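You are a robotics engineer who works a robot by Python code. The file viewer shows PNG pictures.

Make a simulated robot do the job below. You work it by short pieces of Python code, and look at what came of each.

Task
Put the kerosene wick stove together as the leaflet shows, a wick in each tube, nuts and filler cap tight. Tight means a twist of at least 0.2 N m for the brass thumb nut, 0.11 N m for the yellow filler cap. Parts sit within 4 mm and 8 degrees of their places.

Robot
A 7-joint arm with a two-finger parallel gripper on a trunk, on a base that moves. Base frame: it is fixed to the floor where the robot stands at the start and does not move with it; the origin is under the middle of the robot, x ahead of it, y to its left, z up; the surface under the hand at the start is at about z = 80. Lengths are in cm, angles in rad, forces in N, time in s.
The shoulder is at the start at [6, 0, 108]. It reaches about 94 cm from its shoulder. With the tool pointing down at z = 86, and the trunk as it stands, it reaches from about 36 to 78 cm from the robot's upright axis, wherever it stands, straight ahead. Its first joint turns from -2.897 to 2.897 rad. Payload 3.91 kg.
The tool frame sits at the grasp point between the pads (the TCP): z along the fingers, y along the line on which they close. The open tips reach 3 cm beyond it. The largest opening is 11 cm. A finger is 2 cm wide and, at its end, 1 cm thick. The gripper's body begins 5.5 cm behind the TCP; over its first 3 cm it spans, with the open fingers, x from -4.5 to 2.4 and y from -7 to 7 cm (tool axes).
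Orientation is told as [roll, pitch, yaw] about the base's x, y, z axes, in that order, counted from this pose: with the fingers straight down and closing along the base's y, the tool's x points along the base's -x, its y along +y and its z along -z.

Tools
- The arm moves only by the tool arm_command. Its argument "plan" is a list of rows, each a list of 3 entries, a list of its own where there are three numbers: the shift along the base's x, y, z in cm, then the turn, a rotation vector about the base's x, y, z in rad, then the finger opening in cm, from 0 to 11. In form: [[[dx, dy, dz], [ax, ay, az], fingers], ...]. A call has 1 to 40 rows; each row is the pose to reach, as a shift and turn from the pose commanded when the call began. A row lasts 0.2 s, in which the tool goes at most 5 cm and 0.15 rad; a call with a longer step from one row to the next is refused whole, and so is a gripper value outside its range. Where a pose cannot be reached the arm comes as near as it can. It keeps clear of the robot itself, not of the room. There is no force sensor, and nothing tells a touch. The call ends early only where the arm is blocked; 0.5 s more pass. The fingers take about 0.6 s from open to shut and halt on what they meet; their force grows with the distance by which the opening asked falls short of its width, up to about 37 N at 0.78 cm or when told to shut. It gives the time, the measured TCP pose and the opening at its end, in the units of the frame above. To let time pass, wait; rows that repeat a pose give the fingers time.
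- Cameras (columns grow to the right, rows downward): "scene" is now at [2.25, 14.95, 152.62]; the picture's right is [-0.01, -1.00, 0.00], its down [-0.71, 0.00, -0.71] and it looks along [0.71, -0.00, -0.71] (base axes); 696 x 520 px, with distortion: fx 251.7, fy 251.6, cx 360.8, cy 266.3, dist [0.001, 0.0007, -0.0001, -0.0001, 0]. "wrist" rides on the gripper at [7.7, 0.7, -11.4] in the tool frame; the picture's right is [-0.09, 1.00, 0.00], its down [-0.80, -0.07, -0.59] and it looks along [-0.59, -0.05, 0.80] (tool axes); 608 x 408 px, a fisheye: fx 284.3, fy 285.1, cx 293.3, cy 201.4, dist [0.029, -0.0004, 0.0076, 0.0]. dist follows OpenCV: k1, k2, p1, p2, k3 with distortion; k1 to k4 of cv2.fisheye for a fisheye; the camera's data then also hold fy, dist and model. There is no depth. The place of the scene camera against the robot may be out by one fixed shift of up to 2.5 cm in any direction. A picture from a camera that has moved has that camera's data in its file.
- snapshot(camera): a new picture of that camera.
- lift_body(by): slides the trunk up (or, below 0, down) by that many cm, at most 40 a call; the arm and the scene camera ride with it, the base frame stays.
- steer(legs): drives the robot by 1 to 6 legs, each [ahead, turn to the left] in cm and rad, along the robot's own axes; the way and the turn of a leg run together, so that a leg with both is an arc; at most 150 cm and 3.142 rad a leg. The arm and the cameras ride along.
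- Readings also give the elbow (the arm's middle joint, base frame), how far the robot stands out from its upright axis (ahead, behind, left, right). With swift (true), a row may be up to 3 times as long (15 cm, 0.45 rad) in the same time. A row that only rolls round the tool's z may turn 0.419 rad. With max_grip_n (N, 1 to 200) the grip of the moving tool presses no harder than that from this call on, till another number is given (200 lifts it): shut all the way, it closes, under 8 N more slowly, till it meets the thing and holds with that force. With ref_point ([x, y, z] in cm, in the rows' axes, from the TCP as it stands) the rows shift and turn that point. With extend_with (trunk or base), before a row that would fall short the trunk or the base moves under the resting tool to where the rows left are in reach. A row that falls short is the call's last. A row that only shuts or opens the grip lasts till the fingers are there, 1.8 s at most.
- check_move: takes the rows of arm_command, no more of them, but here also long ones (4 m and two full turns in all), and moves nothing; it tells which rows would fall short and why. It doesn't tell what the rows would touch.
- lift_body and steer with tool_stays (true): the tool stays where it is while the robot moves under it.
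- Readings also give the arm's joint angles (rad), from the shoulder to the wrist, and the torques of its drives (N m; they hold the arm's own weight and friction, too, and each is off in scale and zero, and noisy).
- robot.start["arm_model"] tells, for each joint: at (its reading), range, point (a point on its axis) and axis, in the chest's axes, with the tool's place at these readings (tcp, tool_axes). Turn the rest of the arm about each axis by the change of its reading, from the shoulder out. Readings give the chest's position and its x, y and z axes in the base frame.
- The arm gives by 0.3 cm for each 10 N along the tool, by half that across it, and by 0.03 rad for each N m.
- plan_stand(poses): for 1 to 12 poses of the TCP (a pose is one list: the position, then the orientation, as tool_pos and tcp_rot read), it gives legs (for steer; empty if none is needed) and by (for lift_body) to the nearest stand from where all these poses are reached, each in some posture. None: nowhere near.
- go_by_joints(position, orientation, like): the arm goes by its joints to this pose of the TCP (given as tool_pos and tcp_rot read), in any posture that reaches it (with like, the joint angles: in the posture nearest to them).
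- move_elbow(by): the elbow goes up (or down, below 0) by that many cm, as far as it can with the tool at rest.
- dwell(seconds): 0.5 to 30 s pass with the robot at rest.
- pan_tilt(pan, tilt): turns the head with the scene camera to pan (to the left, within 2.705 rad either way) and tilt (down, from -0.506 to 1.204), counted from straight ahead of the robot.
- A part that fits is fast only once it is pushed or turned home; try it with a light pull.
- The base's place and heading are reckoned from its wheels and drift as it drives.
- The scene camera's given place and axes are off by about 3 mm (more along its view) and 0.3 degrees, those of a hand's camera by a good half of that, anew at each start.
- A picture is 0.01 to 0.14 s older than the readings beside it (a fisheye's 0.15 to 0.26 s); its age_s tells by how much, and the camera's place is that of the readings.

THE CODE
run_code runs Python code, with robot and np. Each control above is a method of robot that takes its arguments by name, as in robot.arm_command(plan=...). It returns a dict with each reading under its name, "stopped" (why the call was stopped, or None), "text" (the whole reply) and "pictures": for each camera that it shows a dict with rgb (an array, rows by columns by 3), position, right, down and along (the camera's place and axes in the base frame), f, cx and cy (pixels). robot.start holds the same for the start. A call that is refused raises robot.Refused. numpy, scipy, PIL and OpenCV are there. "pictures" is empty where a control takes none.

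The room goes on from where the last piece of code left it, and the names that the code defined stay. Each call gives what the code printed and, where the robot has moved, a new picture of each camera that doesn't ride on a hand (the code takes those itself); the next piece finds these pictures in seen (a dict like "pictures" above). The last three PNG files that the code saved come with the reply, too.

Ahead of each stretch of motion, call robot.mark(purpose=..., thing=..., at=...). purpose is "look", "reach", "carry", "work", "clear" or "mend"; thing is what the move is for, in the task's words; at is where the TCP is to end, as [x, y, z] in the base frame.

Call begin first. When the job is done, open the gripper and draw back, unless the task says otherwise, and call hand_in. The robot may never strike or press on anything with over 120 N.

Request:
begin()

```text
The code runs in /workdir/runs/start0.
clock: 0.0
tool_pos: [40.49, 6.36, 115.02]
tcp_rot: [0.0, 0.0, 0.0]
finger_gap: 11.0
joint angles: [-0.044, -0.059, 0.133, 2.044, 0.009, 1.157, 0.171]
joint torques: [0.43, -13.07, -0.45, -12.24, 0.06, -0.04, -0.08]
elbow: [7.55, 0.65, 146.3]
trunk travel left (down, up): [-52.5, 8.5]
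robot x, y, heading: [0.14, 0.23, -0.001]
stands out: [45.2, 25.0, 25.8, 25.8]
chest position: [-0.08, -0.02, 107.9]
chest axes: [[1.0, 0.0, 0.0], [0.0, 1.0, -0.0001], [0.0, 0.0001, 1.0]]
head pan, tilt: [-0.007, 0.785]
at 0 s; pictures: scene
```

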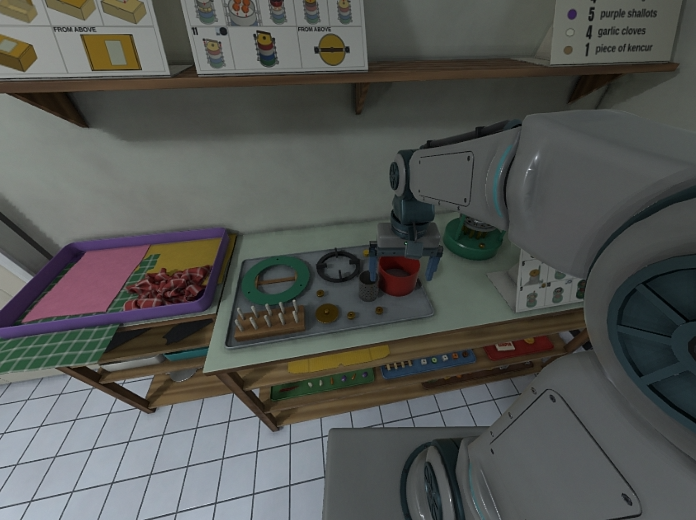

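```python
import numpy as np, cv2
from PIL import Image
print(robot.start.keys())
for k,v in robot.start.items():
    if k!='pictures': print(k, v)
print([m for m in dir(robot) if not m.startswith('_')])
p=robot.start['pictures']['scene']
print({k:v for k,v in p.items() if k!='rgb'})
s=robot.snapshot(camera='wrist')
w=s['pictures']['wrist']
print({k:v for k,v in w.items() if k!='rgb'})
Image.fromarray(w['rgb']).resize((1216,816),Image.LANCZOS).save('w.png')
Image.fromarray(p['rgb']).crop((200,200,620,380)).resize((1680,720),Image.LANCZOS).save('s.png')
```

```text
dict_keys(['stopped', 'text', 'clock', 'tool_pos', 'tcp_rot', 'finger_gap', 'joint angles', 'joint torques', 'elbow', 'trunk travel left (down, up)', 'robot x, y, heading', 'stands out', 'chest position', 'chest axes', 'head pan, tilt', 'pictures', 'arm_model'])
stopped None
text clock: 0.0
tool_pos: [40.49, 6.36, 115.02]
tcp_rot: [0.0, 0.0, 0.0]
finger_gap: 11.0
joint angles: [-0.044, -0.059, 0.133, 2.044, 0.009, 1.157, 0.171]
joint torques: [0.43, -13.07, -0.45, -12.24, 0.06, -0.04, -0.08]
elbow: [7.55, 0.65, 146.3]
trunk travel left (down, up): [-52.5, 8.5]
robot x, y, heading: [0.14, 0.23, -0.001]
stands out: [45.2, 25.0, 25.8, 25.8]
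chest position: [-0.08, -0.02, 107.9]
chest axes: [[1.0, 0.0, 0.0], [0.0, 1.0, -0.0001], [0.0, 0.0001, 1.0]]
head pan, tilt: [-0.007, 0.785]
clock 0.0
tool_pos [40.49, 6.36, 115.02]
tcp_rot [0.0, 0.0, 0.0]
finger_gap 11.0
joint angles [-0.044, -0.059, 0.133, 2.044, 0.009, 1.157, 0.171]
joint torques [0.43, -13.07, -0.45, -12.24, 0.06, -0.04, -0.08]
elbow [7.55, 0.65, 146.3]
trunk travel left (down, up) [-52.5, 8.5]
robot x, y, heading [0.14, 0.23, -0.001]
stands out [45.2, 25.0, 25.8, 25.8]
chest position [-0.08, -0.02, 107.9]
chest axes [[1.0, 0.0, 0.0], [0.0, 1.0, -0.0001], [0.0, 0.0001, 1.0]]
head pan, tilt [-0.007, 0.785]
arm_model {'at': [-0.04276, -0.05986, 0.13282, 2.04378, 0.00873, 1.15698, 0.17191], 'range': [[-2.86234, 2.86234], [-1.46608, 2.05949], [-2.56563, 2.56563], [0.03491, 2.56563], [-2.86234, 2.86234], [-2.00713, 2.00713], [-3.00197, 3.00197]], 'point': [[6.0, -0.01, -15.99], [6.0, -0.01, 0.01], [5.32, -0.04, 11.39], [7.44, 0.55, 38.16], [19.04, 2.59, 37.12], [40.51, 6.32, 27.55], [40.51, 6.32, 20.55]], 'axis': [[0.0, 0.0001, -1.0], [-0.0428, 0.9991, 0.0001], [-0.0598, -0.0027, 0.9982], [-0.1744, 0.9846, -0.0078], [0.9022, 0.1566, -0.402], [-0.171, 0.9853, 0.0001], [0.0001, 0.0001, -1.0]], 'slides': [False, False, False, False, False, False, False], 'tcp': [40.51, 6.32, 7.05], 'tool_axes': [[-1.0, 0.0, -0.0001], [0.0, 1.0, 0.0001], [0.0001, 0.0001, -1.0]]}
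['Refused', 'start']
{'position': array([  2.25,  14.95, 152.62]), 'right': array([-6.6e-03, -1.0e+00,  1.0e-04]), 'down': array([-0.7077,  0.0046, -0.7065]), 'along': array([ 0.7065, -0.0047, -0.7077]), 'f': 251.7, 'cx': 360.8, 'cy': 266.3, 'fy': 251.6, 'dist': array([ 0.001 ,  0.0007, -0.0001, -0.0001,  0.    ]), 'model': 'radial', 'age_s': 0.014}
{'position': array([ 32.84,   7.19, 126.48]), 'right': array([8.810e-02, 9.961e-01, 7.000e-04]), 'down': array([ 0.8012, -0.0713,  0.5942]), 'along': array([ 0.5919, -0.0518, -0.8043]), 'f': 284.3, 'cx': 293.3, 'cy': 201.4, 'fy': 285.1, 'dist': array([ 0.029 , -0.0004,  0.0076,  0.    ]), 'model': 'fisheye', 'age_s': 0.219}
at 0 s; pictures: w.png, s.png
```

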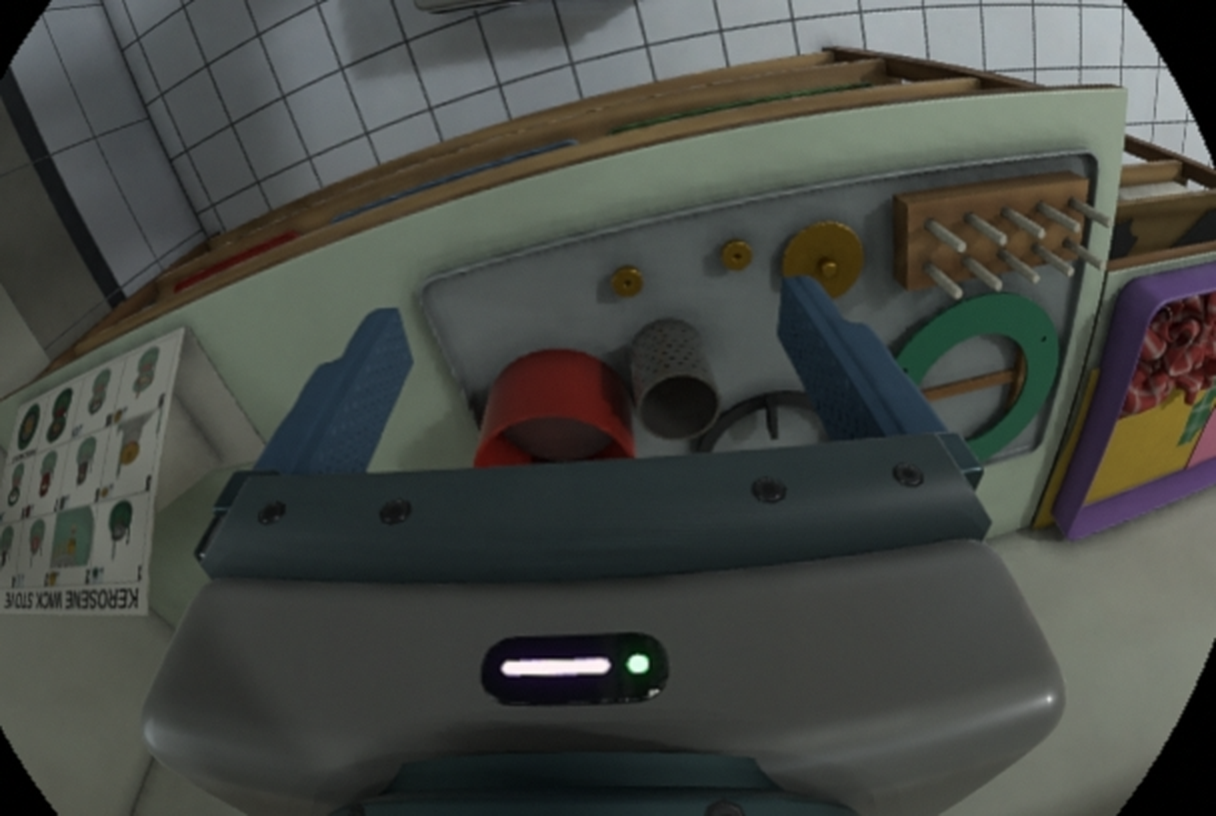

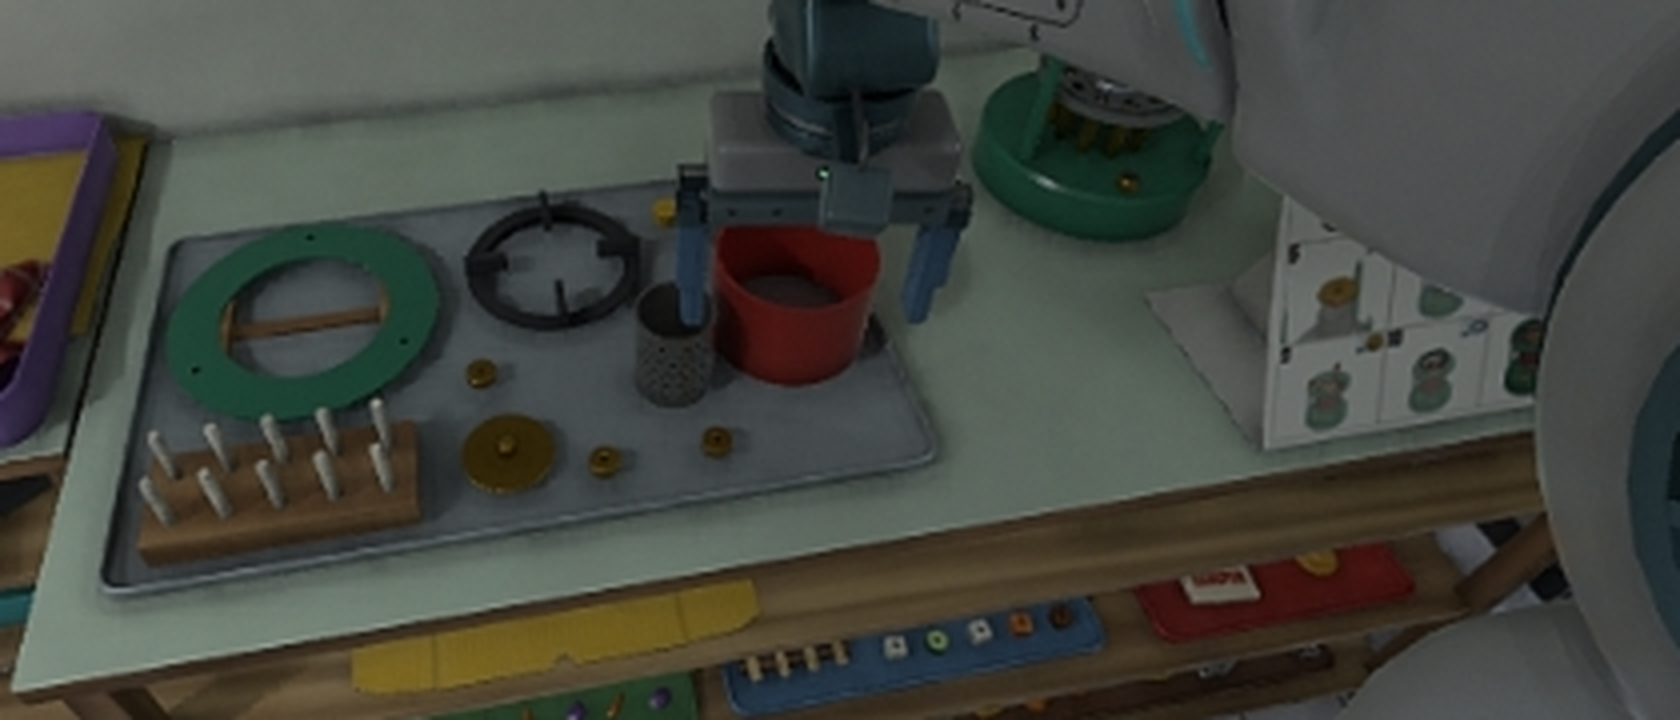

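```python
from scipy.spatial.transform import Rotation as Rot
def Rc(p):
    R=np.array([p['right'],p['down'],p['along']],float)
    U,_,Vt=np.linalg.svd(R); return U@Vt
def Kc(p): return np.array([[p['f'],0,p['cx']],[0,p['fy'],p['cy']],[0,0,1.]])
def proj(p,X):
    X=np.atleast_2d(np.array(X,float)); c=(X-p['position'])@Rc(p).T
    if p['model']=='fisheye':
        r=np.hypot(c[:,0],c[:,1])+1e-12; th=np.arctan2(r,c[:,2]); k=p['dist']
        td=th*(1+k[0]*th**2+k[1]*th**4+k[2]*th**6+k[3]*th**8)
        return np.stack([p['f']*td*c[:,0]/r+p['cx'],p['fy']*td*c[:,1]/r+p['cy']],1)
    x=c[:,0]/c[:,2];y=c[:,1]/c[:,2];k1,k2,p1,p2,k3=p['dist'];r2=x*x+y*y
    q=1+k1*r2+k2*r2**2+k3*r2**3
    return np.stack([p['f']*(x*q+2*p1*x*y+p2*(r2+2*x*x))+p['cx'],p['fy']*(y*q+p1*(r2+2*y*y)+2*p2*x*y)+p['cy']],1)
def ray(p,uv):
    uv=np.atleast_2d(np.array(uv,float))
    if p['model']=='fisheye':
        x=(uv[:,0]-p['cx'])/p['f'];y=(uv[:,1]-p['cy'])/p['fy'];td=np.hypot(x,y)+1e-12;th=td.copy();k=p['dist']
        for i in range(20):
            f=th*(1+k[0]*th**2+k[1]*th**4+k[2]*th**6+k[3]*th**8)-td
            th-=f/(1+3*k[0]*th**2+5*k[1]*th**4+7*k[2]*th**6+9*k[3]*th**8)
        c=np.stack([np.sin(th)*x/td,np.sin(th)*y/td,np.cos(th)],1)
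    else:
        n=cv2.undistortPoints(uv.reshape(-1,1,2),Kc(p),np.array(p['dist'],float)).reshape(-1,2)
        c=np.c_[n,np.ones(len(n))];c/=np.linalg.norm(c,axis=1)[:,None]
    return c@Rc(p)
def onz(p,uv,z):
    d=ray(p,uv);o=np.array(p['position'],float);t=(z-o[2])/d[:,2];return o+d*t[:,None]
def tri(obs):
    A=np.zeros((3,3));b=np.zeros(3)
    for p,uv in obs:
        d=ray(p,uv)[0];M=np.eye(3)-np.outer(d,d);A+=M;b+=M@p['position']
    X=np.linalg.solve(A,b)
    return X,[ (proj(p,X)[0]-np.array(uv)).round(2) for p,uv in obs]
def gam(im,g=0.7): return (255*(im/255.)**g).astype(np.uint8)
def crop(p,box,sc,name,g=0.75,rot=False):
    im=Image.fromarray(gam(p['rgb'],g)).crop(box); im=im.resize((im.width*sc,im.height*sc),Image.BICUBIC)
    if rot: im=im.rotate(180)
    im.save(name)
def virt(p,target,fov,size,name=None,up=(0,0,1),g=0.75):
    o=np.array(p['position'],float);a=np.array(target,float)-o;a/=np.linalg.norm(a)
    r=np.cross(a,up);r/=np.linalg.norm(r);d=np.cross(a,r)
    W,H=size;f=W/2/np.tan(np.radians(fov)/2)
    u,v=np.meshgrid(np.arange(W)-W/2,np.arange(H)-H/2)
    P=o+a+(u[...,None]*r+v[...,None]*d)/f
    m=proj(p,P.reshape(-1,3)).reshape(H,W,2).astype(np.float32)
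    im=cv2.remap(gam(p['rgb'],g),m[...,0],m[...,1],cv2.INTER_CUBIC)
    if name: Image.fromarray(im).save(name)
    return im
S0=robot.start['pictures']['scene'];W0=w
np.set_printoptions(precision=3,suppress=True,linewidth=150)
c=lambda x,y:(200+(x+.5)/4-.5,200+(y+.5)/4-.5)
c2=lambda x,y:((x+.5)/2-.5,(y+.5)/2-.5)
for n,a,b in [('nutA',c(716,438),c2(626,282)),('nutB',c(603,458),c2(737,256)),('knob',c(507,442),c2(829,269)),('tablecorner',c(15,688),c2(1124,88)),('leafBL',c(1265,448),c2(187,328)),('traycorner',c(936,458),c2(421,284)),('ringhole',c(196,371),c2(1044,339))]:
    print(n,tri([(S0,a),(W0,b)]))
print(onz(S0,[c(1265,448),c(1530,412),c(1090,170),c(1148,294),c(15,688),c(160,140),c(1030,48)],80))
virt(W0,[50,-40,88],50,(1000,800),'a.png')
crop(S0,(150,0,400,90),6,'b.png')
```

```text
nutA (array([54.042,  8.595, 79.621]), [array([-0.7 , -0.39]), array([-1.4 , -0.66])])
nutB (array([51.751, 18.457, 80.248]), [array([-0.79, -0.77]), array([-1.65, -1.37])])
knob (array([52.441, 26.565, 81.915]), [array([-0.78, -1.16]), array([-1.71, -2.09])])
tablecorner (array([33.214, 61.211, 78.596]), [array([-0.69, -1.28]), array([-1.27, -1.7 ])])
leafBL (array([ 54.798, -41.695,  76.274]), [array([-0.05,  0.07]), array([-0.07,  0.1 ])])
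traycorner (array([ 53.951, -11.389,  76.135]), [array([-0.76,  0.2 ]), array([-1.32,  0.43])])
ringhole (array([60.935, 55.516, 81.473]), [array([-0.38, -1.57]), array([-0.92, -2.49])])
[[ 52.26  -38.96   80.   ]
 [ 55.943 -64.213  80.   ]
 [ 89.823 -35.83   80.   ]
 [ 70.588 -35.447  80.   ]
 [ 32.256  59.975  80.   ]
 [ 95.974  70.794  80.   ]
 [114.645 -35.94   80.   ]]
at 0 s; pictures: a.png, b.png
```

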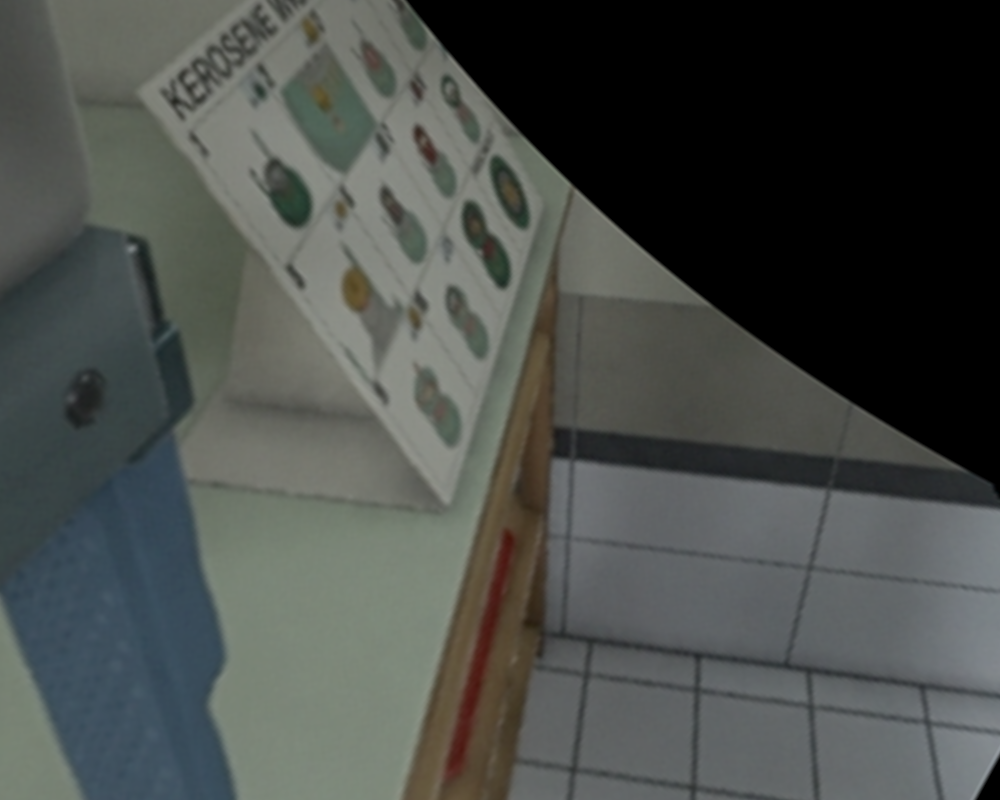

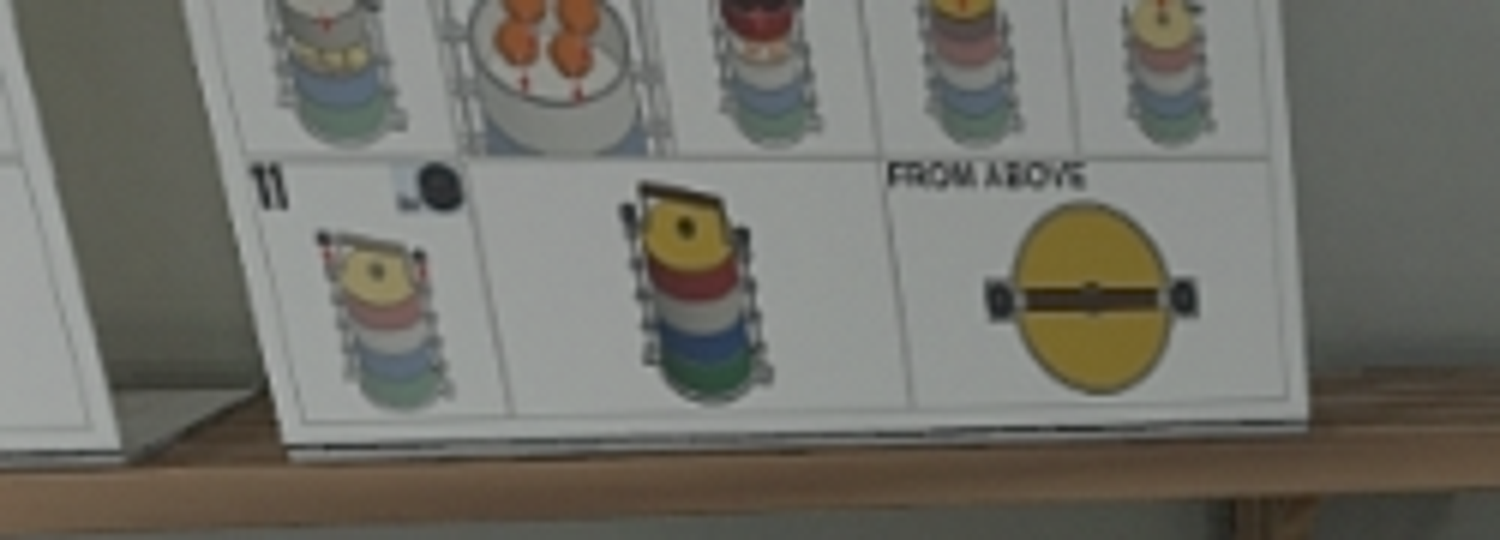

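```python
d=ray(S0,[330,428])[0];o=S0['position'];print('base corner',o+d*(26-o[1])/d[1])
d=ray(S0,[323,519])[0];print('base side',o+d*(26-o[1])/d[1])
crop(S0,(190,290,620,470),4,'a.png')
# gripper tips
for s_ in (1,-1):
    print(proj(S0,[[40.49,6.36+s_*6,112.02],[40.49,6.36+s_*6,115.02]]))
crop(S0,(350,200,460,300),10,'b.png')
# wrist cam table edge
e=onz(W0,[c2(1124,88),c2(900,109),c2(700,147),c2(500,196),c2(300,268),c2(100,355)],80);print(e)
print(onz(W0,[c2(187,328)],80))
# left edge of leaflet
for z in (100,104,108,112): print(z,onz(W0,[c2(147,613)],z),proj(S0,onz(W0,[c2(147,613)],z)))
print(c(1283,195))
```

```text
base corner [25.417 26.    46.104]
base side [ 2.084 26.    48.101]
[[371.337 273.565]
 [371.756 263.911]]
[[425.436 273.307]
 [427.994 263.653]]
[[ 33.474  60.106  80.   ]
 [ 38.71   33.216  80.   ]
 [ 42.276  15.547  80.   ]
 [ 45.094  -1.139  80.   ]
 [ 48.924 -21.328  80.   ]
 [ 54.496 -54.377  80.   ]]
[[ 53.147 -38.034  80.   ]]
100 [[ 77.776 -47.882 100.   ]] [[533.485 220.418]]
104 [[ 70.988 -39.563 104.   ]] [[524.343 222.295]]
108 [[ 64.2   -31.244 108.   ]] [[513.35  224.553]]
112 [[ 57.412 -22.925 112.   ]] [[499.879 227.32 ]]
(520.375, 248.375)
at 0 s; pictures: a.png, b.png
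```

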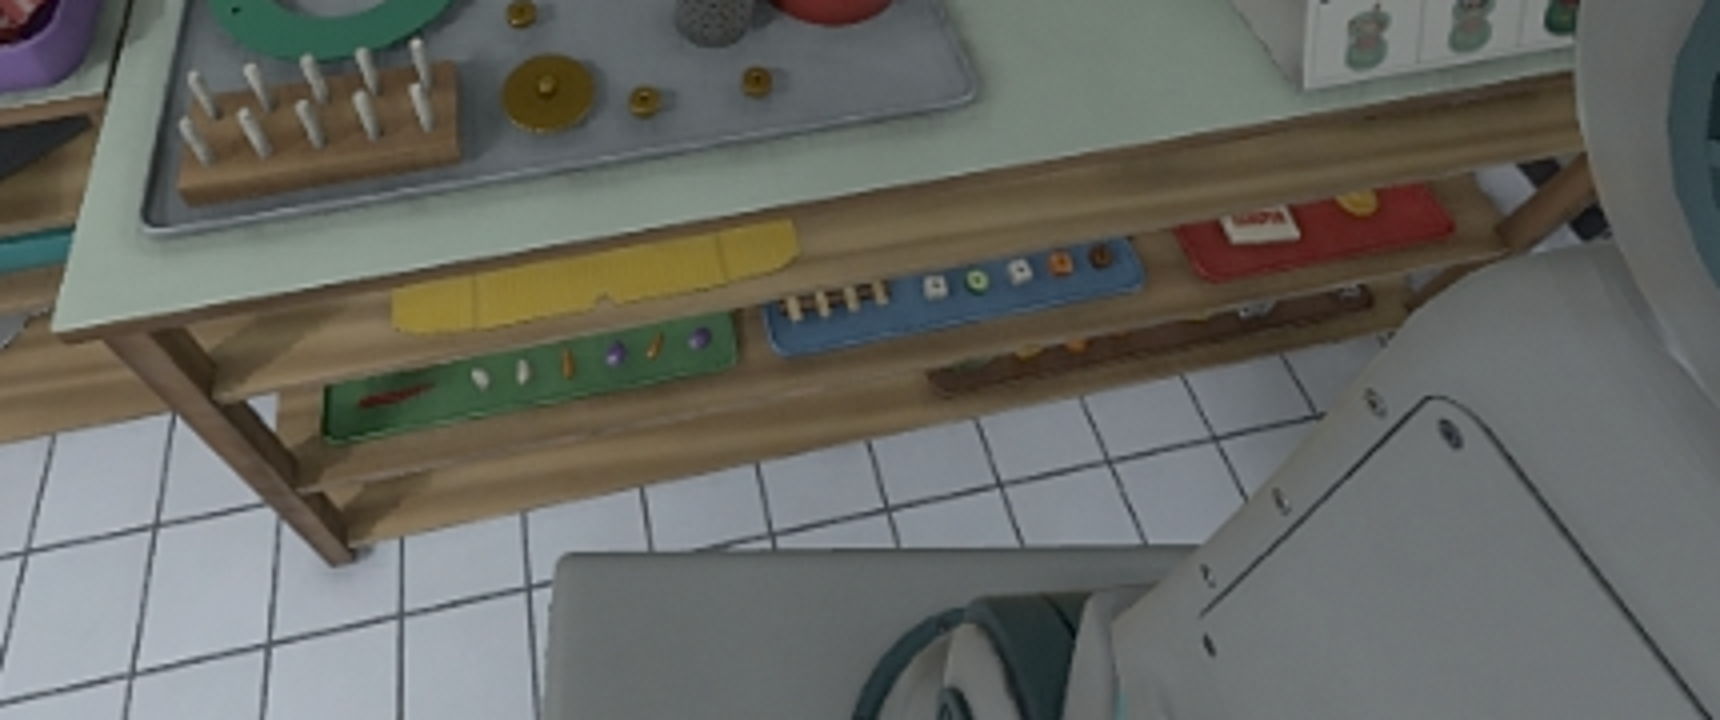

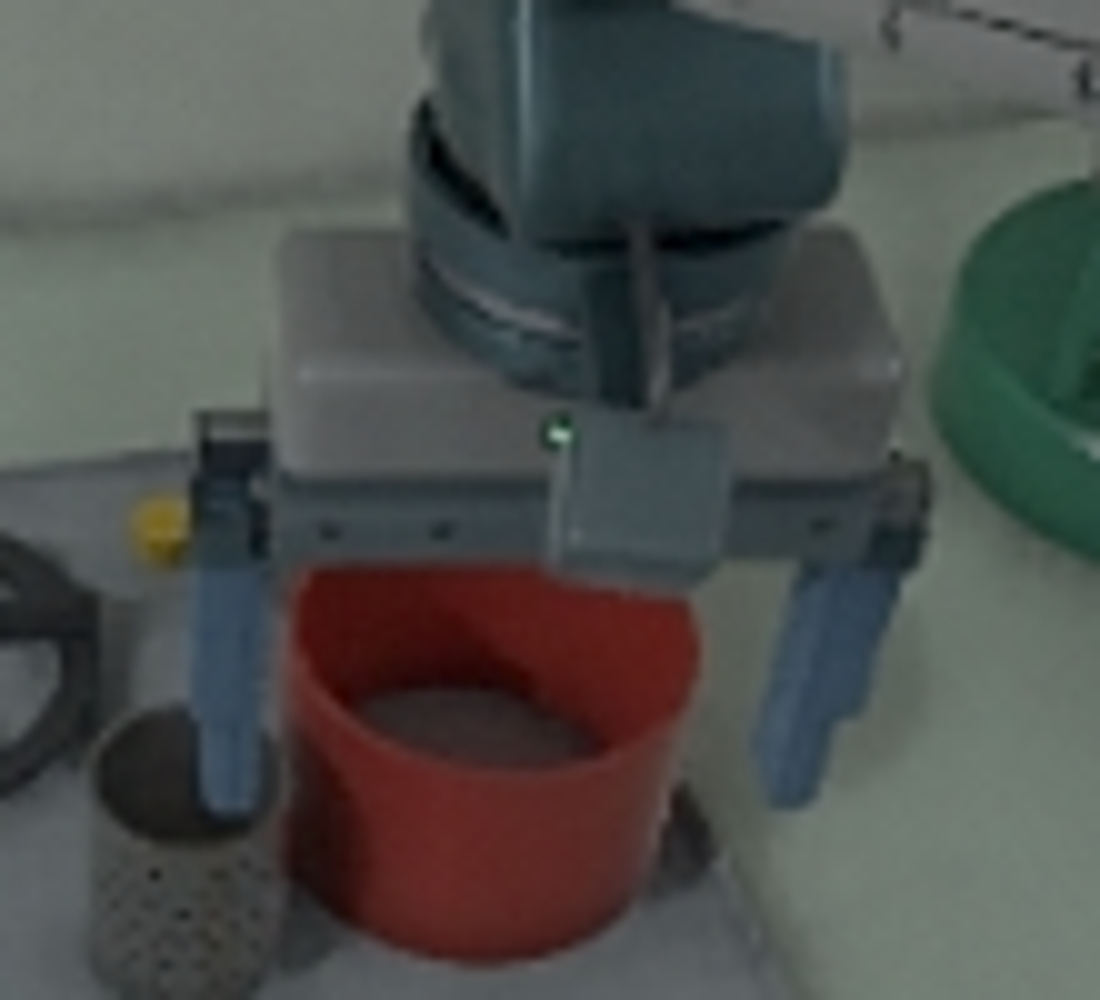

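```python
from scipy.optimize import least_squares
crop(W0,(150,0,608,140),4,'a.png',rot=False)
crop(S0,(430,200,520,270),12,'b.png',g=0.6)
pairs=[(c(716,438),c2(626,282)),(c(603,458),c2(737,256)),(c(507,442),c2(829,269)),(c(15,688),c2(1124,88)),(c(1265,448),c2(187,328)),(c(196,371),c2(1044,339))]
def res(x):
    P=dict(S0);P['position']=S0['position']+x[:3]
    r=[]
    for a,b in pairs:
        X,e=tri([(P,a),(W0,b)]);r+=list(e[0])+list(e[1])
    r+=list(proj(P,[39.6,12.36,112.02])[0]-[372.4,280.5])+list(proj(P,[39.6,0.36,112.02])[0]-[428.3,280.0])
    return np.r_[r,x*0.3]
def tri(obs):
    A=np.zeros((3,3));b=np.zeros(3)
    for p,uv in obs:
        d=ray(p,uv)[0];M=np.eye(3)-np.outer(d,d);A+=M;b+=M@p['position']
    X=np.linalg.solve(A,b)
    return X,[ (proj(p,X)[0]-np.array(uv)) for p,uv in obs]
r=least_squares(res,np.zeros(3));print(r.x,r.fun)
P=dict(S0);P['position']=S0['position']+r.x
for a,b in pairs: print(tri([(P,a),(W0,b)])[0])
TH=0.1816;U=np.array([np.cos(TH),np.sin(TH),0]);V=np.array([-np.sin(TH),np.cos(TH),0])
f=onz(P,[(190+335/4,290+566/4),(190+355/4,290+558/4)],0);print(f,f@U)
```

```text
[ 1.327  0.187 -0.213] [ 0.18   0.1    0.368  0.173  0.039  0.038  0.082  0.068 -0.104 -0.155 -0.228 -0.279 -0.021 -0.039 -0.038 -0.051 -0.394  0.517 -0.553  0.834 -0.124
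 -0.508 -0.294 -0.8    0.208 -0.105  0.122  0.122  0.398  0.056 -0.064]
[52.807  8.788 82.74 ]
[51.156 18.248 82.376]
[52.091 26.195 83.495]
[33.465 59.979 80.099]
[ 53.479 -38.656  79.635]
[60.679 54.703 82.585]
[[35.374 59.875  0.   ]
 [36.243 57.492  0.   ]] [45.606 46.03 ]
at 0 s; pictures: a.png, b.png
```

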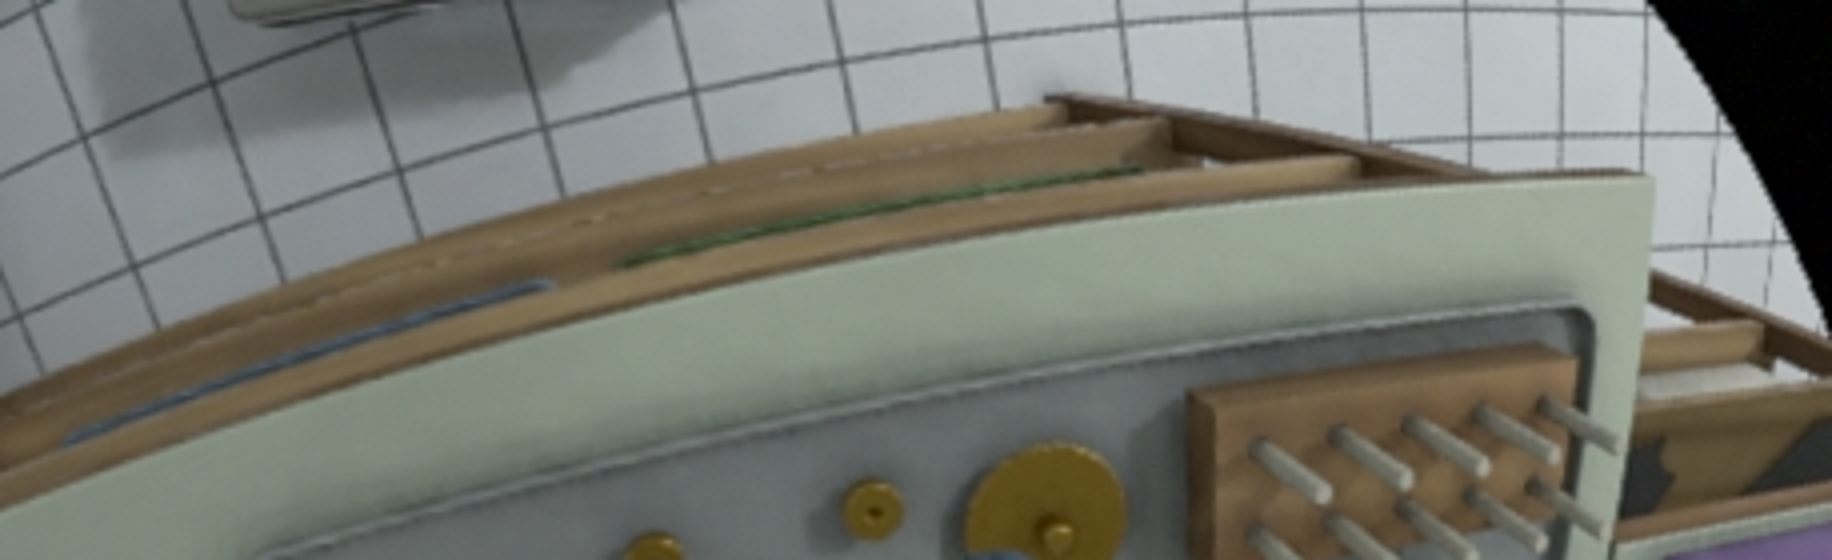

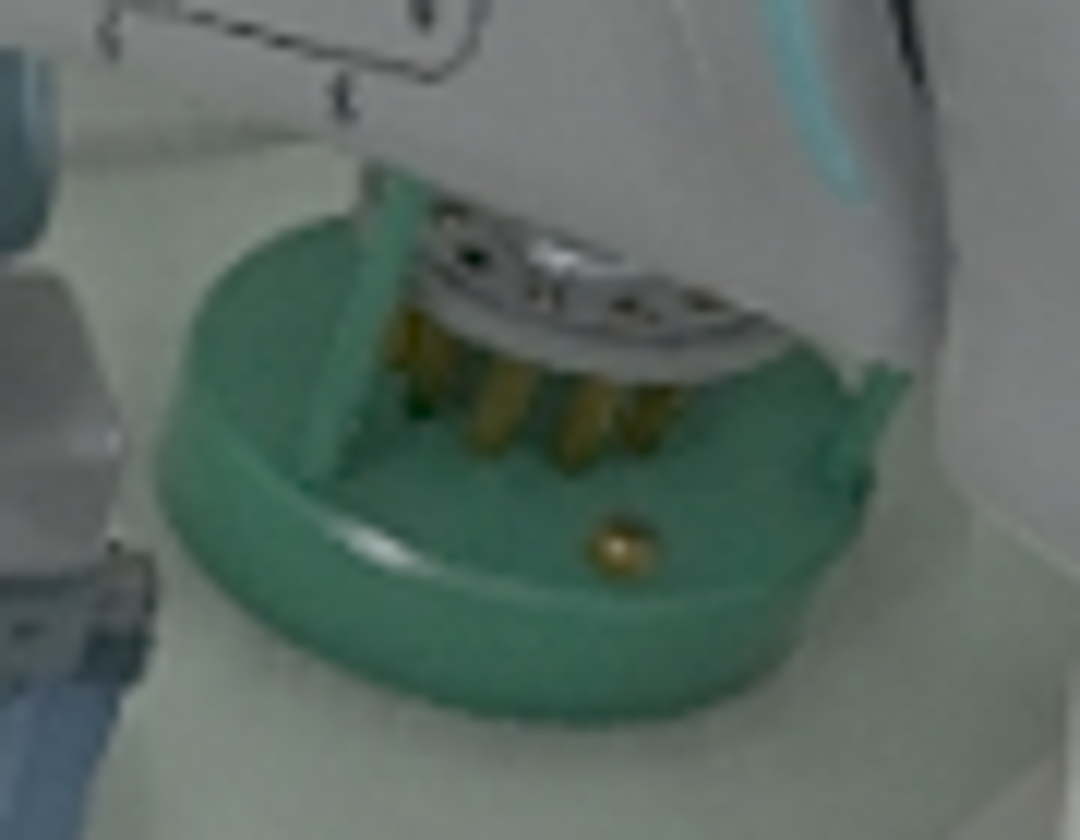

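```python
def circ(P):
    A=np.c_[2*P[:,0],2*P[:,1],np.ones(len(P))];b=P[:,0]**2+P[:,1]**2;x=np.linalg.lstsq(A,b,rcond=None)[0]
    r=np.sqrt(x[2]+x[0]**2+x[1]**2);return x[:2],r,np.hypot(*(P[:,:2]-x[:2]).T)-r
q=lambda L:[(430+(x+.5)/12-.5,200+(y+.5)/12-.5) for x,y in L]
bot=q([(560,720),(400,690),(280,625),(190,540),(700,700),(780,650)])
top=q([(185,400),(230,470),(330,530),(500,590),(650,610),(800,575),(200,310),(280,240),(350,210)])
print(circ(onz(P,bot,80)))
for z in (84,85,86,87): print(z,circ(onz(P,top,z))[:2])
print(onz(P,q([(620,555),(320,475),(840,485)]),86))
for n,a,z in [('wickNL',c(168,520),83),('wickFR',c(384,445),83),('wickNR',c(388,488),83),('ring',c(303,318),82.5),('cap',c(664,212),81.5),('support',c(555,268),82),('drum',c(792,335),80.5),('cyl',c(675,380),80.5)]:
    X=onz(P,a,z)[0];print(n,X,X@U,X@V)
```

```text
(array([ 90.882, -34.354]), np.float64(11.334978908447132), array([ 0.041,  0.089, -0.16 ,  0.068, -0.051,  0.011]))
84 (array([ 92.772, -35.008]), np.float64(12.015336910263443))
85 (array([ 91.468, -34.275]), np.float64(11.83969267846944))
86 (array([ 90.164, -33.542]), np.float64(11.664048446674776))
87 (array([ 88.86 , -32.809]), np.float64(11.488404214880925))
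[[ 81.312 -34.241  86.   ]
 [ 85.658 -25.276  86.   ]
 [ 84.987 -43.154  86.   ]]
wickNL [45.239 51.952 83.   ] 53.87765036074268 42.926942429666624
wickFR [52.145 36.386 83.   ] 57.85925126156738 26.369670806428676
wickNR [48.013 35.339 83.   ] 53.606171261495724 26.086095177238136
ring [66.801 46.608 82.5  ] 74.12012264874384 33.77698631940403
cap [82.485 12.579 81.5  ] 83.40054199103115 -2.524456221578335
support [73.739 23.52  82.   ] 76.77436864182079 9.815794745495499
drum [66.144  0.795 80.5  ] 65.20011146954343 -11.164190698728333
cyl [60.812 12.004 80.5  ] 61.980347620781345 0.823626400547159
at 0 s; pictures: none, as the robot has not moved
```

```python
def rd(r):
    print({k:r[k] for k in ('stopped','clock','tool_pos','tcp_rot','finger_gap','joint angles','joint torques','robot x, y, heading') if k in r})
robot.mark(purpose='reach',thing='kerosene wick stove and its parts',at=[60,-3,115])
r=robot.steer(legs=[[0,-1.087],[21.1,0],[0,1.27],[11.5,0]])
print(r['text'])
W1=robot.snapshot(camera='wrist')['pictures']['wrist']
crop(W1,(0,0,608,408),2,'w.png',rot=True)
```

```text
clock: 8.6
tool_pos: [58.95, -1.88, 114.95]
tcp_rot: [-0.001, -0.001, 0.189]
finger_gap: 11.0
joint angles: [-0.044, -0.059, 0.133, 2.044, 0.009, 1.157, 0.173]
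joint torques: [0.42, -13.12, -0.16, -12.18, 0.02, 0.04, -0.03]
elbow: [27.76, -13.78, 146.34]
trunk travel left (down, up): [-52.5, 8.5]
robot x, y, heading: [19.98, -16.06, 0.189]
stands out: [45.2, 25.6, 25.8, 25.8]
chest position: [20.38, -15.77, 108.09]
chest axes: [[0.9821, 0.1883, -0.0006], [-0.1883, 0.9821, -0.0001], [0.0006, 0.0002, 1.0]]
head pan, tilt: [-0.007, 0.785]
at 9 s; pictures: scene, w.png
```

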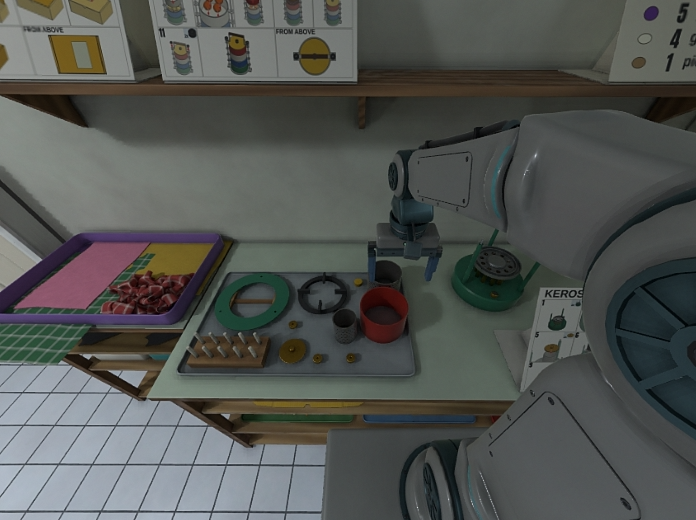

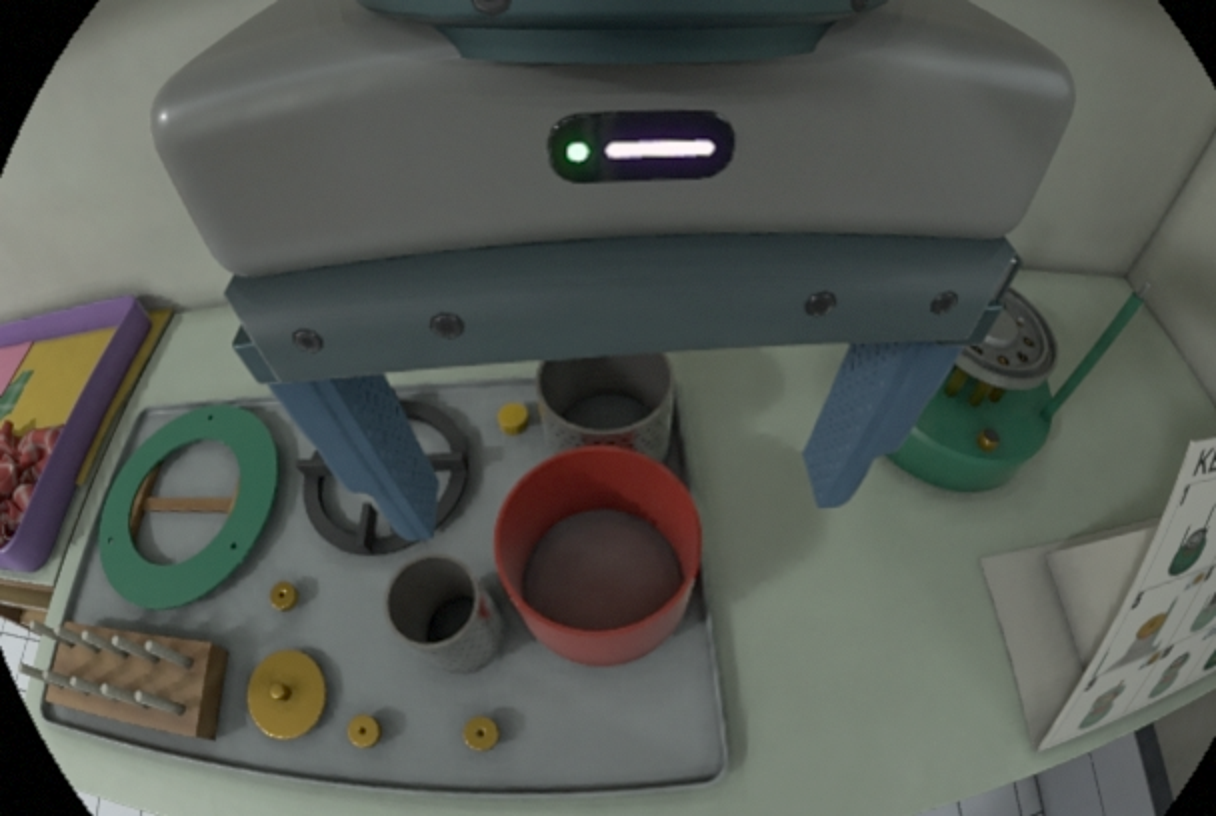

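```python
S1=seen['scene']
def fixS(p):
    q=dict(p);h=np.arctan2(p['along'][1],p['along'][0])*0+HEAD
    q['position']=np.array(p['position'])+Rot.from_rotvec([0,0,h]).apply(SOFF);return q
HEAD=0.189;SOFF=np.array([1.327,0.187,-0.213])
P1=fixS(S1)
crop(S1,(440,220,600,400),6,'a.png',g=0.6)
cr=lambda x,y:((1216-x-.5)/2-.5+0.0,(816-y-.5)/2-.5)
print('TL',tri([(P1,(540.5,287.5)),(W1,cr(1189,440))]))
print('BL',tri([(P1,(520.5,391)),(W1,cr(1040,748))]))
print('post',tri([(P1,(541,260)),(W1,cr(1140,297))]))
print('filler',tri([(P1,(492.5,293.5)),(W1,cr(988,438))]))
virt(W1,[90,-36,92],40,(900,900),'b.png',g=0.6)
```

```text
TL (array([ 67.743, -35.847, 105.657]), [array([ 0.023, -0.063]), array([ 0.041, -0.123])])
BL (array([ 52.634, -38.175,  80.584]), [array([-0.099,  0.056]), array([-0.142,  0.097])])
post (array([ 81.454, -40.562, 104.303]), [array([-0.182, -3.899]), array([-0.262, -6.883])])
filler (array([ 79.69 , -33.067,  88.03 ]), [array([-0.032,  0.053]), array([-0.051,  0.094])])
at 9 s; pictures: a.png, b.png
```

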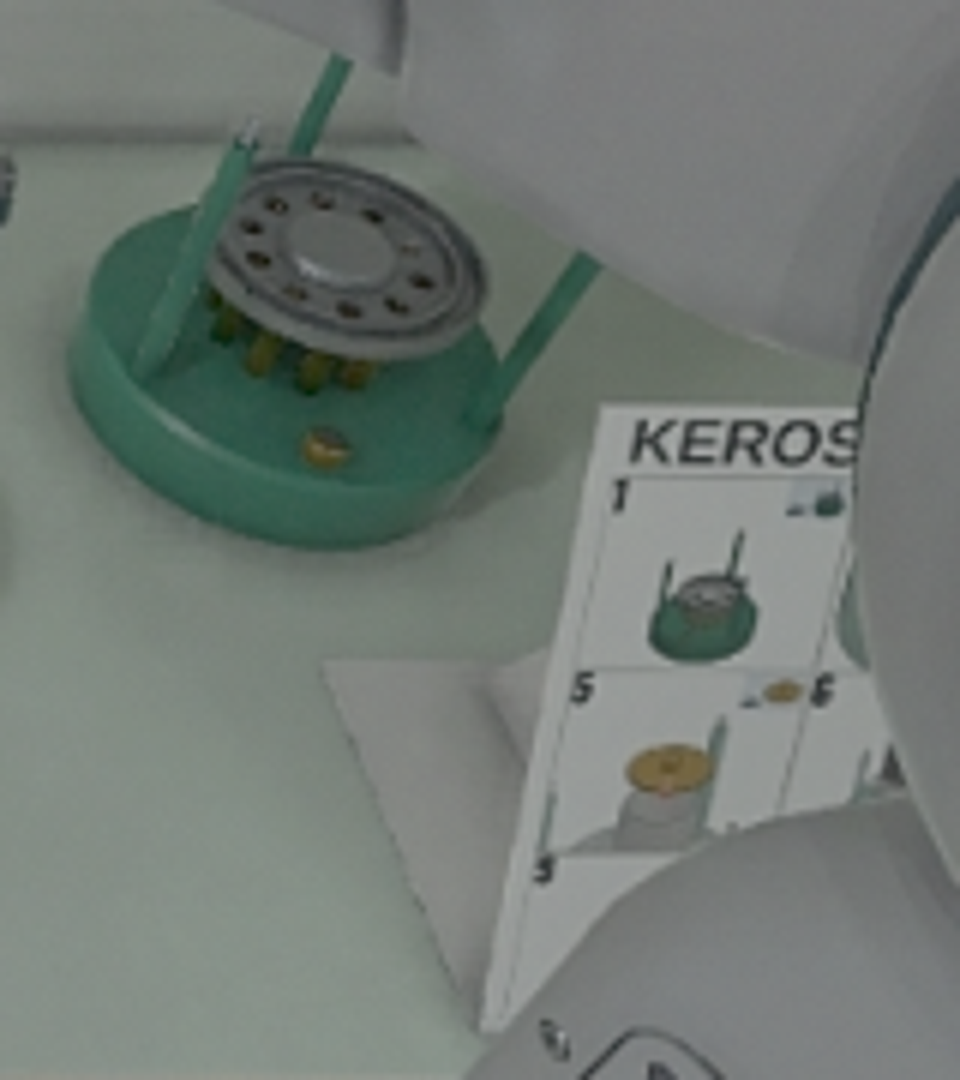

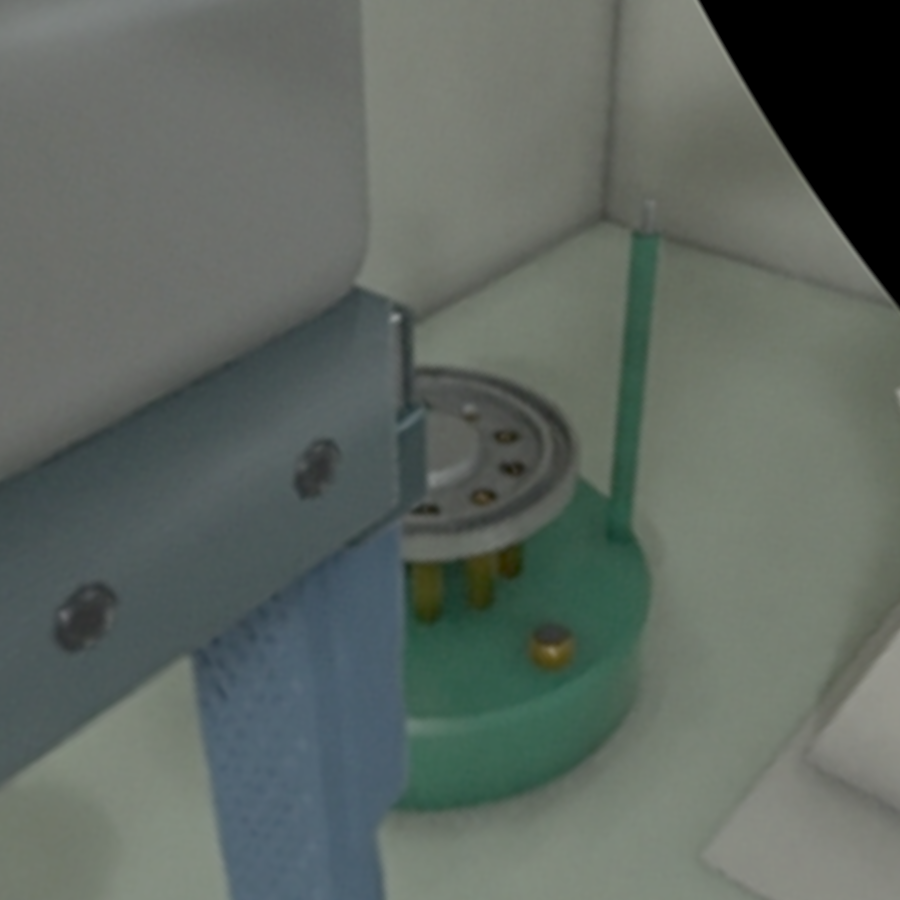

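```python
from scipy.spatial.transform import Slerp
R0=np.diag([-1.,1,-1])
def RT(rpy): return Rot.from_euler('xyz',rpy).as_matrix()@R0
def RPY(R): return Rot.from_matrix(R@R0.T).as_euler('xyz')
def ori(yaw,tilt=0,tdir=None):
    # hand at yaw, then leaned by tilt so that the fingers point toward the horizontal direction tdir
    if tdir is None: tdir=yaw
    ax=np.array([np.sin(tdir),-np.cos(tdir),0])
    return Rot.from_rotvec(ax*tilt).as_matrix()@RT([0,0,yaw])
ST={'p':np.array(r['tool_pos'],float),'R':RT(r['tcp_rot']),'g':11.0,'last':r}
def sync(r=None):
    r=r or ST['last'];ST['p']=np.array(r['tool_pos'],float);ST['R']=RT(r['tcp_rot']);ST['last']=r
def mkpath(wps,v=4.0,w=0.125,blend=3.0,ease=True):
    # wps: list of (pos,R,grip); returns absolute rows along a corner-rounded path
    P=[ST['p']];Rs=[ST['R']];G=[ST['g']]
    for wp in wps:
        P.append(np.array(wp[0],float) if wp[0] is not None else P[-1]);Rs.append(wp[1] if len(wp)>1 and wp[1] is not None else Rs[-1]);G.append(wp[2] if len(wp)>2 and wp[2] is not None else G[-1])
    T=[0]
    for i in range(1,len(P)):
        vv=v[i-1] if isinstance(v,(list,tuple)) else v
        T.append(T[-1]+max(np.linalg.norm(P[i]-P[i-1])/vv,Rot.from_matrix(Rs[i]@Rs[i-1].T).magnitude()/w,1e-3))
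    T=np.array(T);P=np.array(P);sl=Slerp(T,Rot.from_matrix(np.array(Rs)))
    L=T[-1]
    if ease:
        a=min(1.5,L);n=int(np.ceil(L+a));sp=np.array([min(1,(i+.5)/a,(n-i-.5)/a) for i in range(n)]);s=np.cumsum(sp);s=s/s[-1]*L
    else:
        n=int(np.ceil(L));s=np.arange(1,n+1)/n*L
    rows=[]
    for t in s:
        t=min(t,L);h=min(0.5,t,L-t) if blend else 0
        ts=np.clip(t+np.linspace(-h,h,5),0,L)
        p=np.array([np.interp(ts,T,P[:,k]).mean() for k in range(3)])
        rows.append((p,sl(t).as_matrix(),float(np.interp(t,T,G))))
    return rows
def rel(rows):
    return [[[float(x) for x in (p-ST['p'])],[float(x) for x in Rot.from_matrix(R@ST['R'].T).as_rotvec()],float(g)] for p,R,g in rows]
def run(rows,quiet=False,**kw):
    out=None
    while rows:
        ch=rows[:40];rows=rows[40:]
        out=robot.arm_command(plan=rel(ch),**kw)
        ST['p'],ST['R'],ST['g']=ch[-1][0].copy(),ch[-1][1].copy(),ch[-1][2];ST['last']=out
        if out['stopped']:
            print('STOPPED',out['text']);sync(out);raise RuntimeError('stopped')
    if not quiet:
        e=np.array(out['tool_pos'])-ST['p'];er=Rot.from_matrix(RT(out['tcp_rot'])@ST['R'].T).as_rotvec()
        print('t',out['clock'],'pos',out['tool_pos'],'rot',out['tcp_rot'],'gap',out['finger_gap'],'err',e.round(2),er.round(3),'\n  q',out['joint angles'],'tau',out['joint torques'])
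    return out
def go(wps,v=4.0,w=0.125,quiet=False,**kw): return run(mkpath(wps,v,w),quiet,**kw)
def chk(wps):
    rows=[];g=ST['g']
    for wp in wps: rows.append((np.array(wp[0],float),wp[1],g))
    print(robot.check_move(plan=rel(rows))['text'])
PICS={}
def snap(name,cam='wrist'):
    o=robot.snapshot(camera=cam);p=o['pictures'][cam];p['tp']=np.array(ST['last']['tool_pos']);p['tR']=RT(ST['last']['tcp_rot']);PICS[name]=p;return p
CAM=np.array([7.7,0.7,-11.4])
Z=np.array([0,0,1.])
LBL=np.array([52.634,-38.175,80.584]);LTL=np.array([67.743,-35.847,105.657])
lup=(LTL-LBL)/np.linalg.norm(LTL-LBL);ln=np.cross(-V,lup);ln/=np.linalg.norm(ln);print(ln)
LC=(LBL+LTL)/2-15.5*V
Ra=ori(TH,np.radians(29));Rb=ori(TH,np.radians(55))
pa=LC+22*ln-Ra@CAM;pb=LC+21*ln+3*lup-Rb@CAM
for p_,R_ in((pa,Ra),(pb,Rb)): print(p_,(p_+3*R_[:,2]-LC)@ln)
chk([([55,-28,108],ori(TH,0.25)),(pa,Ra),(pb,Rb)])
```

```text
[-0.84  -0.154  0.52 ]
[ 56.697 -54.123  98.332] 5.676211409639842
[ 60.549 -53.461 106.38 ] 6.140273515938532
every row is in reach
at 9 s; pictures: scene
```

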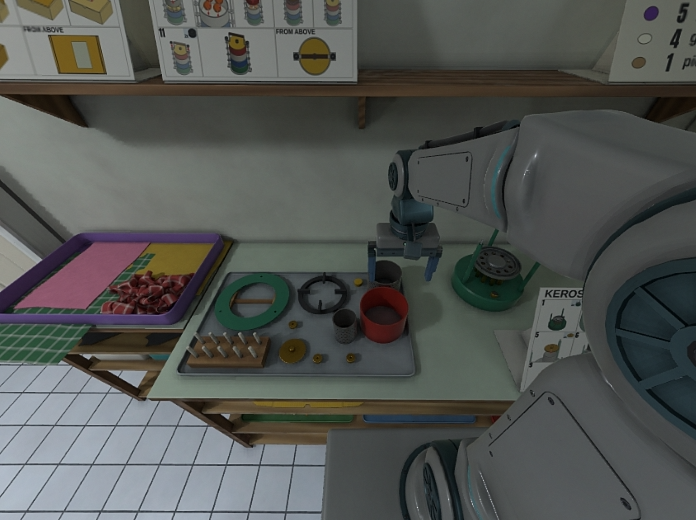

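```python
robot.mark(purpose='look',thing='leaflet',at=[float(x) for x in pa])
go([([55,-28,108],ori(TH,0.25)),(pa,Ra)])
L1=snap('L1')
def plane(p,O,ex,ey,w,h,sc,name=None,g=0.8):
    u,v=np.meshgrid((np.arange(int(w*sc))+.5)/sc,(np.arange(int(h*sc))+.5)/sc)
    X=O+u[...,None]*ex+v[...,None]*ey
    m=proj(p,X.reshape(-1,3)).reshape(u.shape+(2,)).astype(np.float32)
    im=cv2.remap(gam(p['rgb'],g),m[...,0],m[...,1],cv2.INTER_CUBIC)
    if name: Image.fromarray(im).save(name)
    return im
plane(L1,LTL+2*V+2*lup,-V,-lup,38,34,36,'a.png');
crop(L1,(0,0,608,408),2,'w.png',rot=True)
```

```text
t 12.4 pos [56.59, -54.06, 98.5] rot [0.007, -0.505, 0.18] gap 11.0 err [-0.11  0.06  0.17] [0.006 0.002 0.002] 
  q [0.787, 0.545, -0.644, 1.963, 1.087, 0.953, -2.101] tau [0.34, -25.63, -3.61, -9.11, 0.41, 0.12, -0.09]
at 12 s; pictures: scene, a.png, w.png
```

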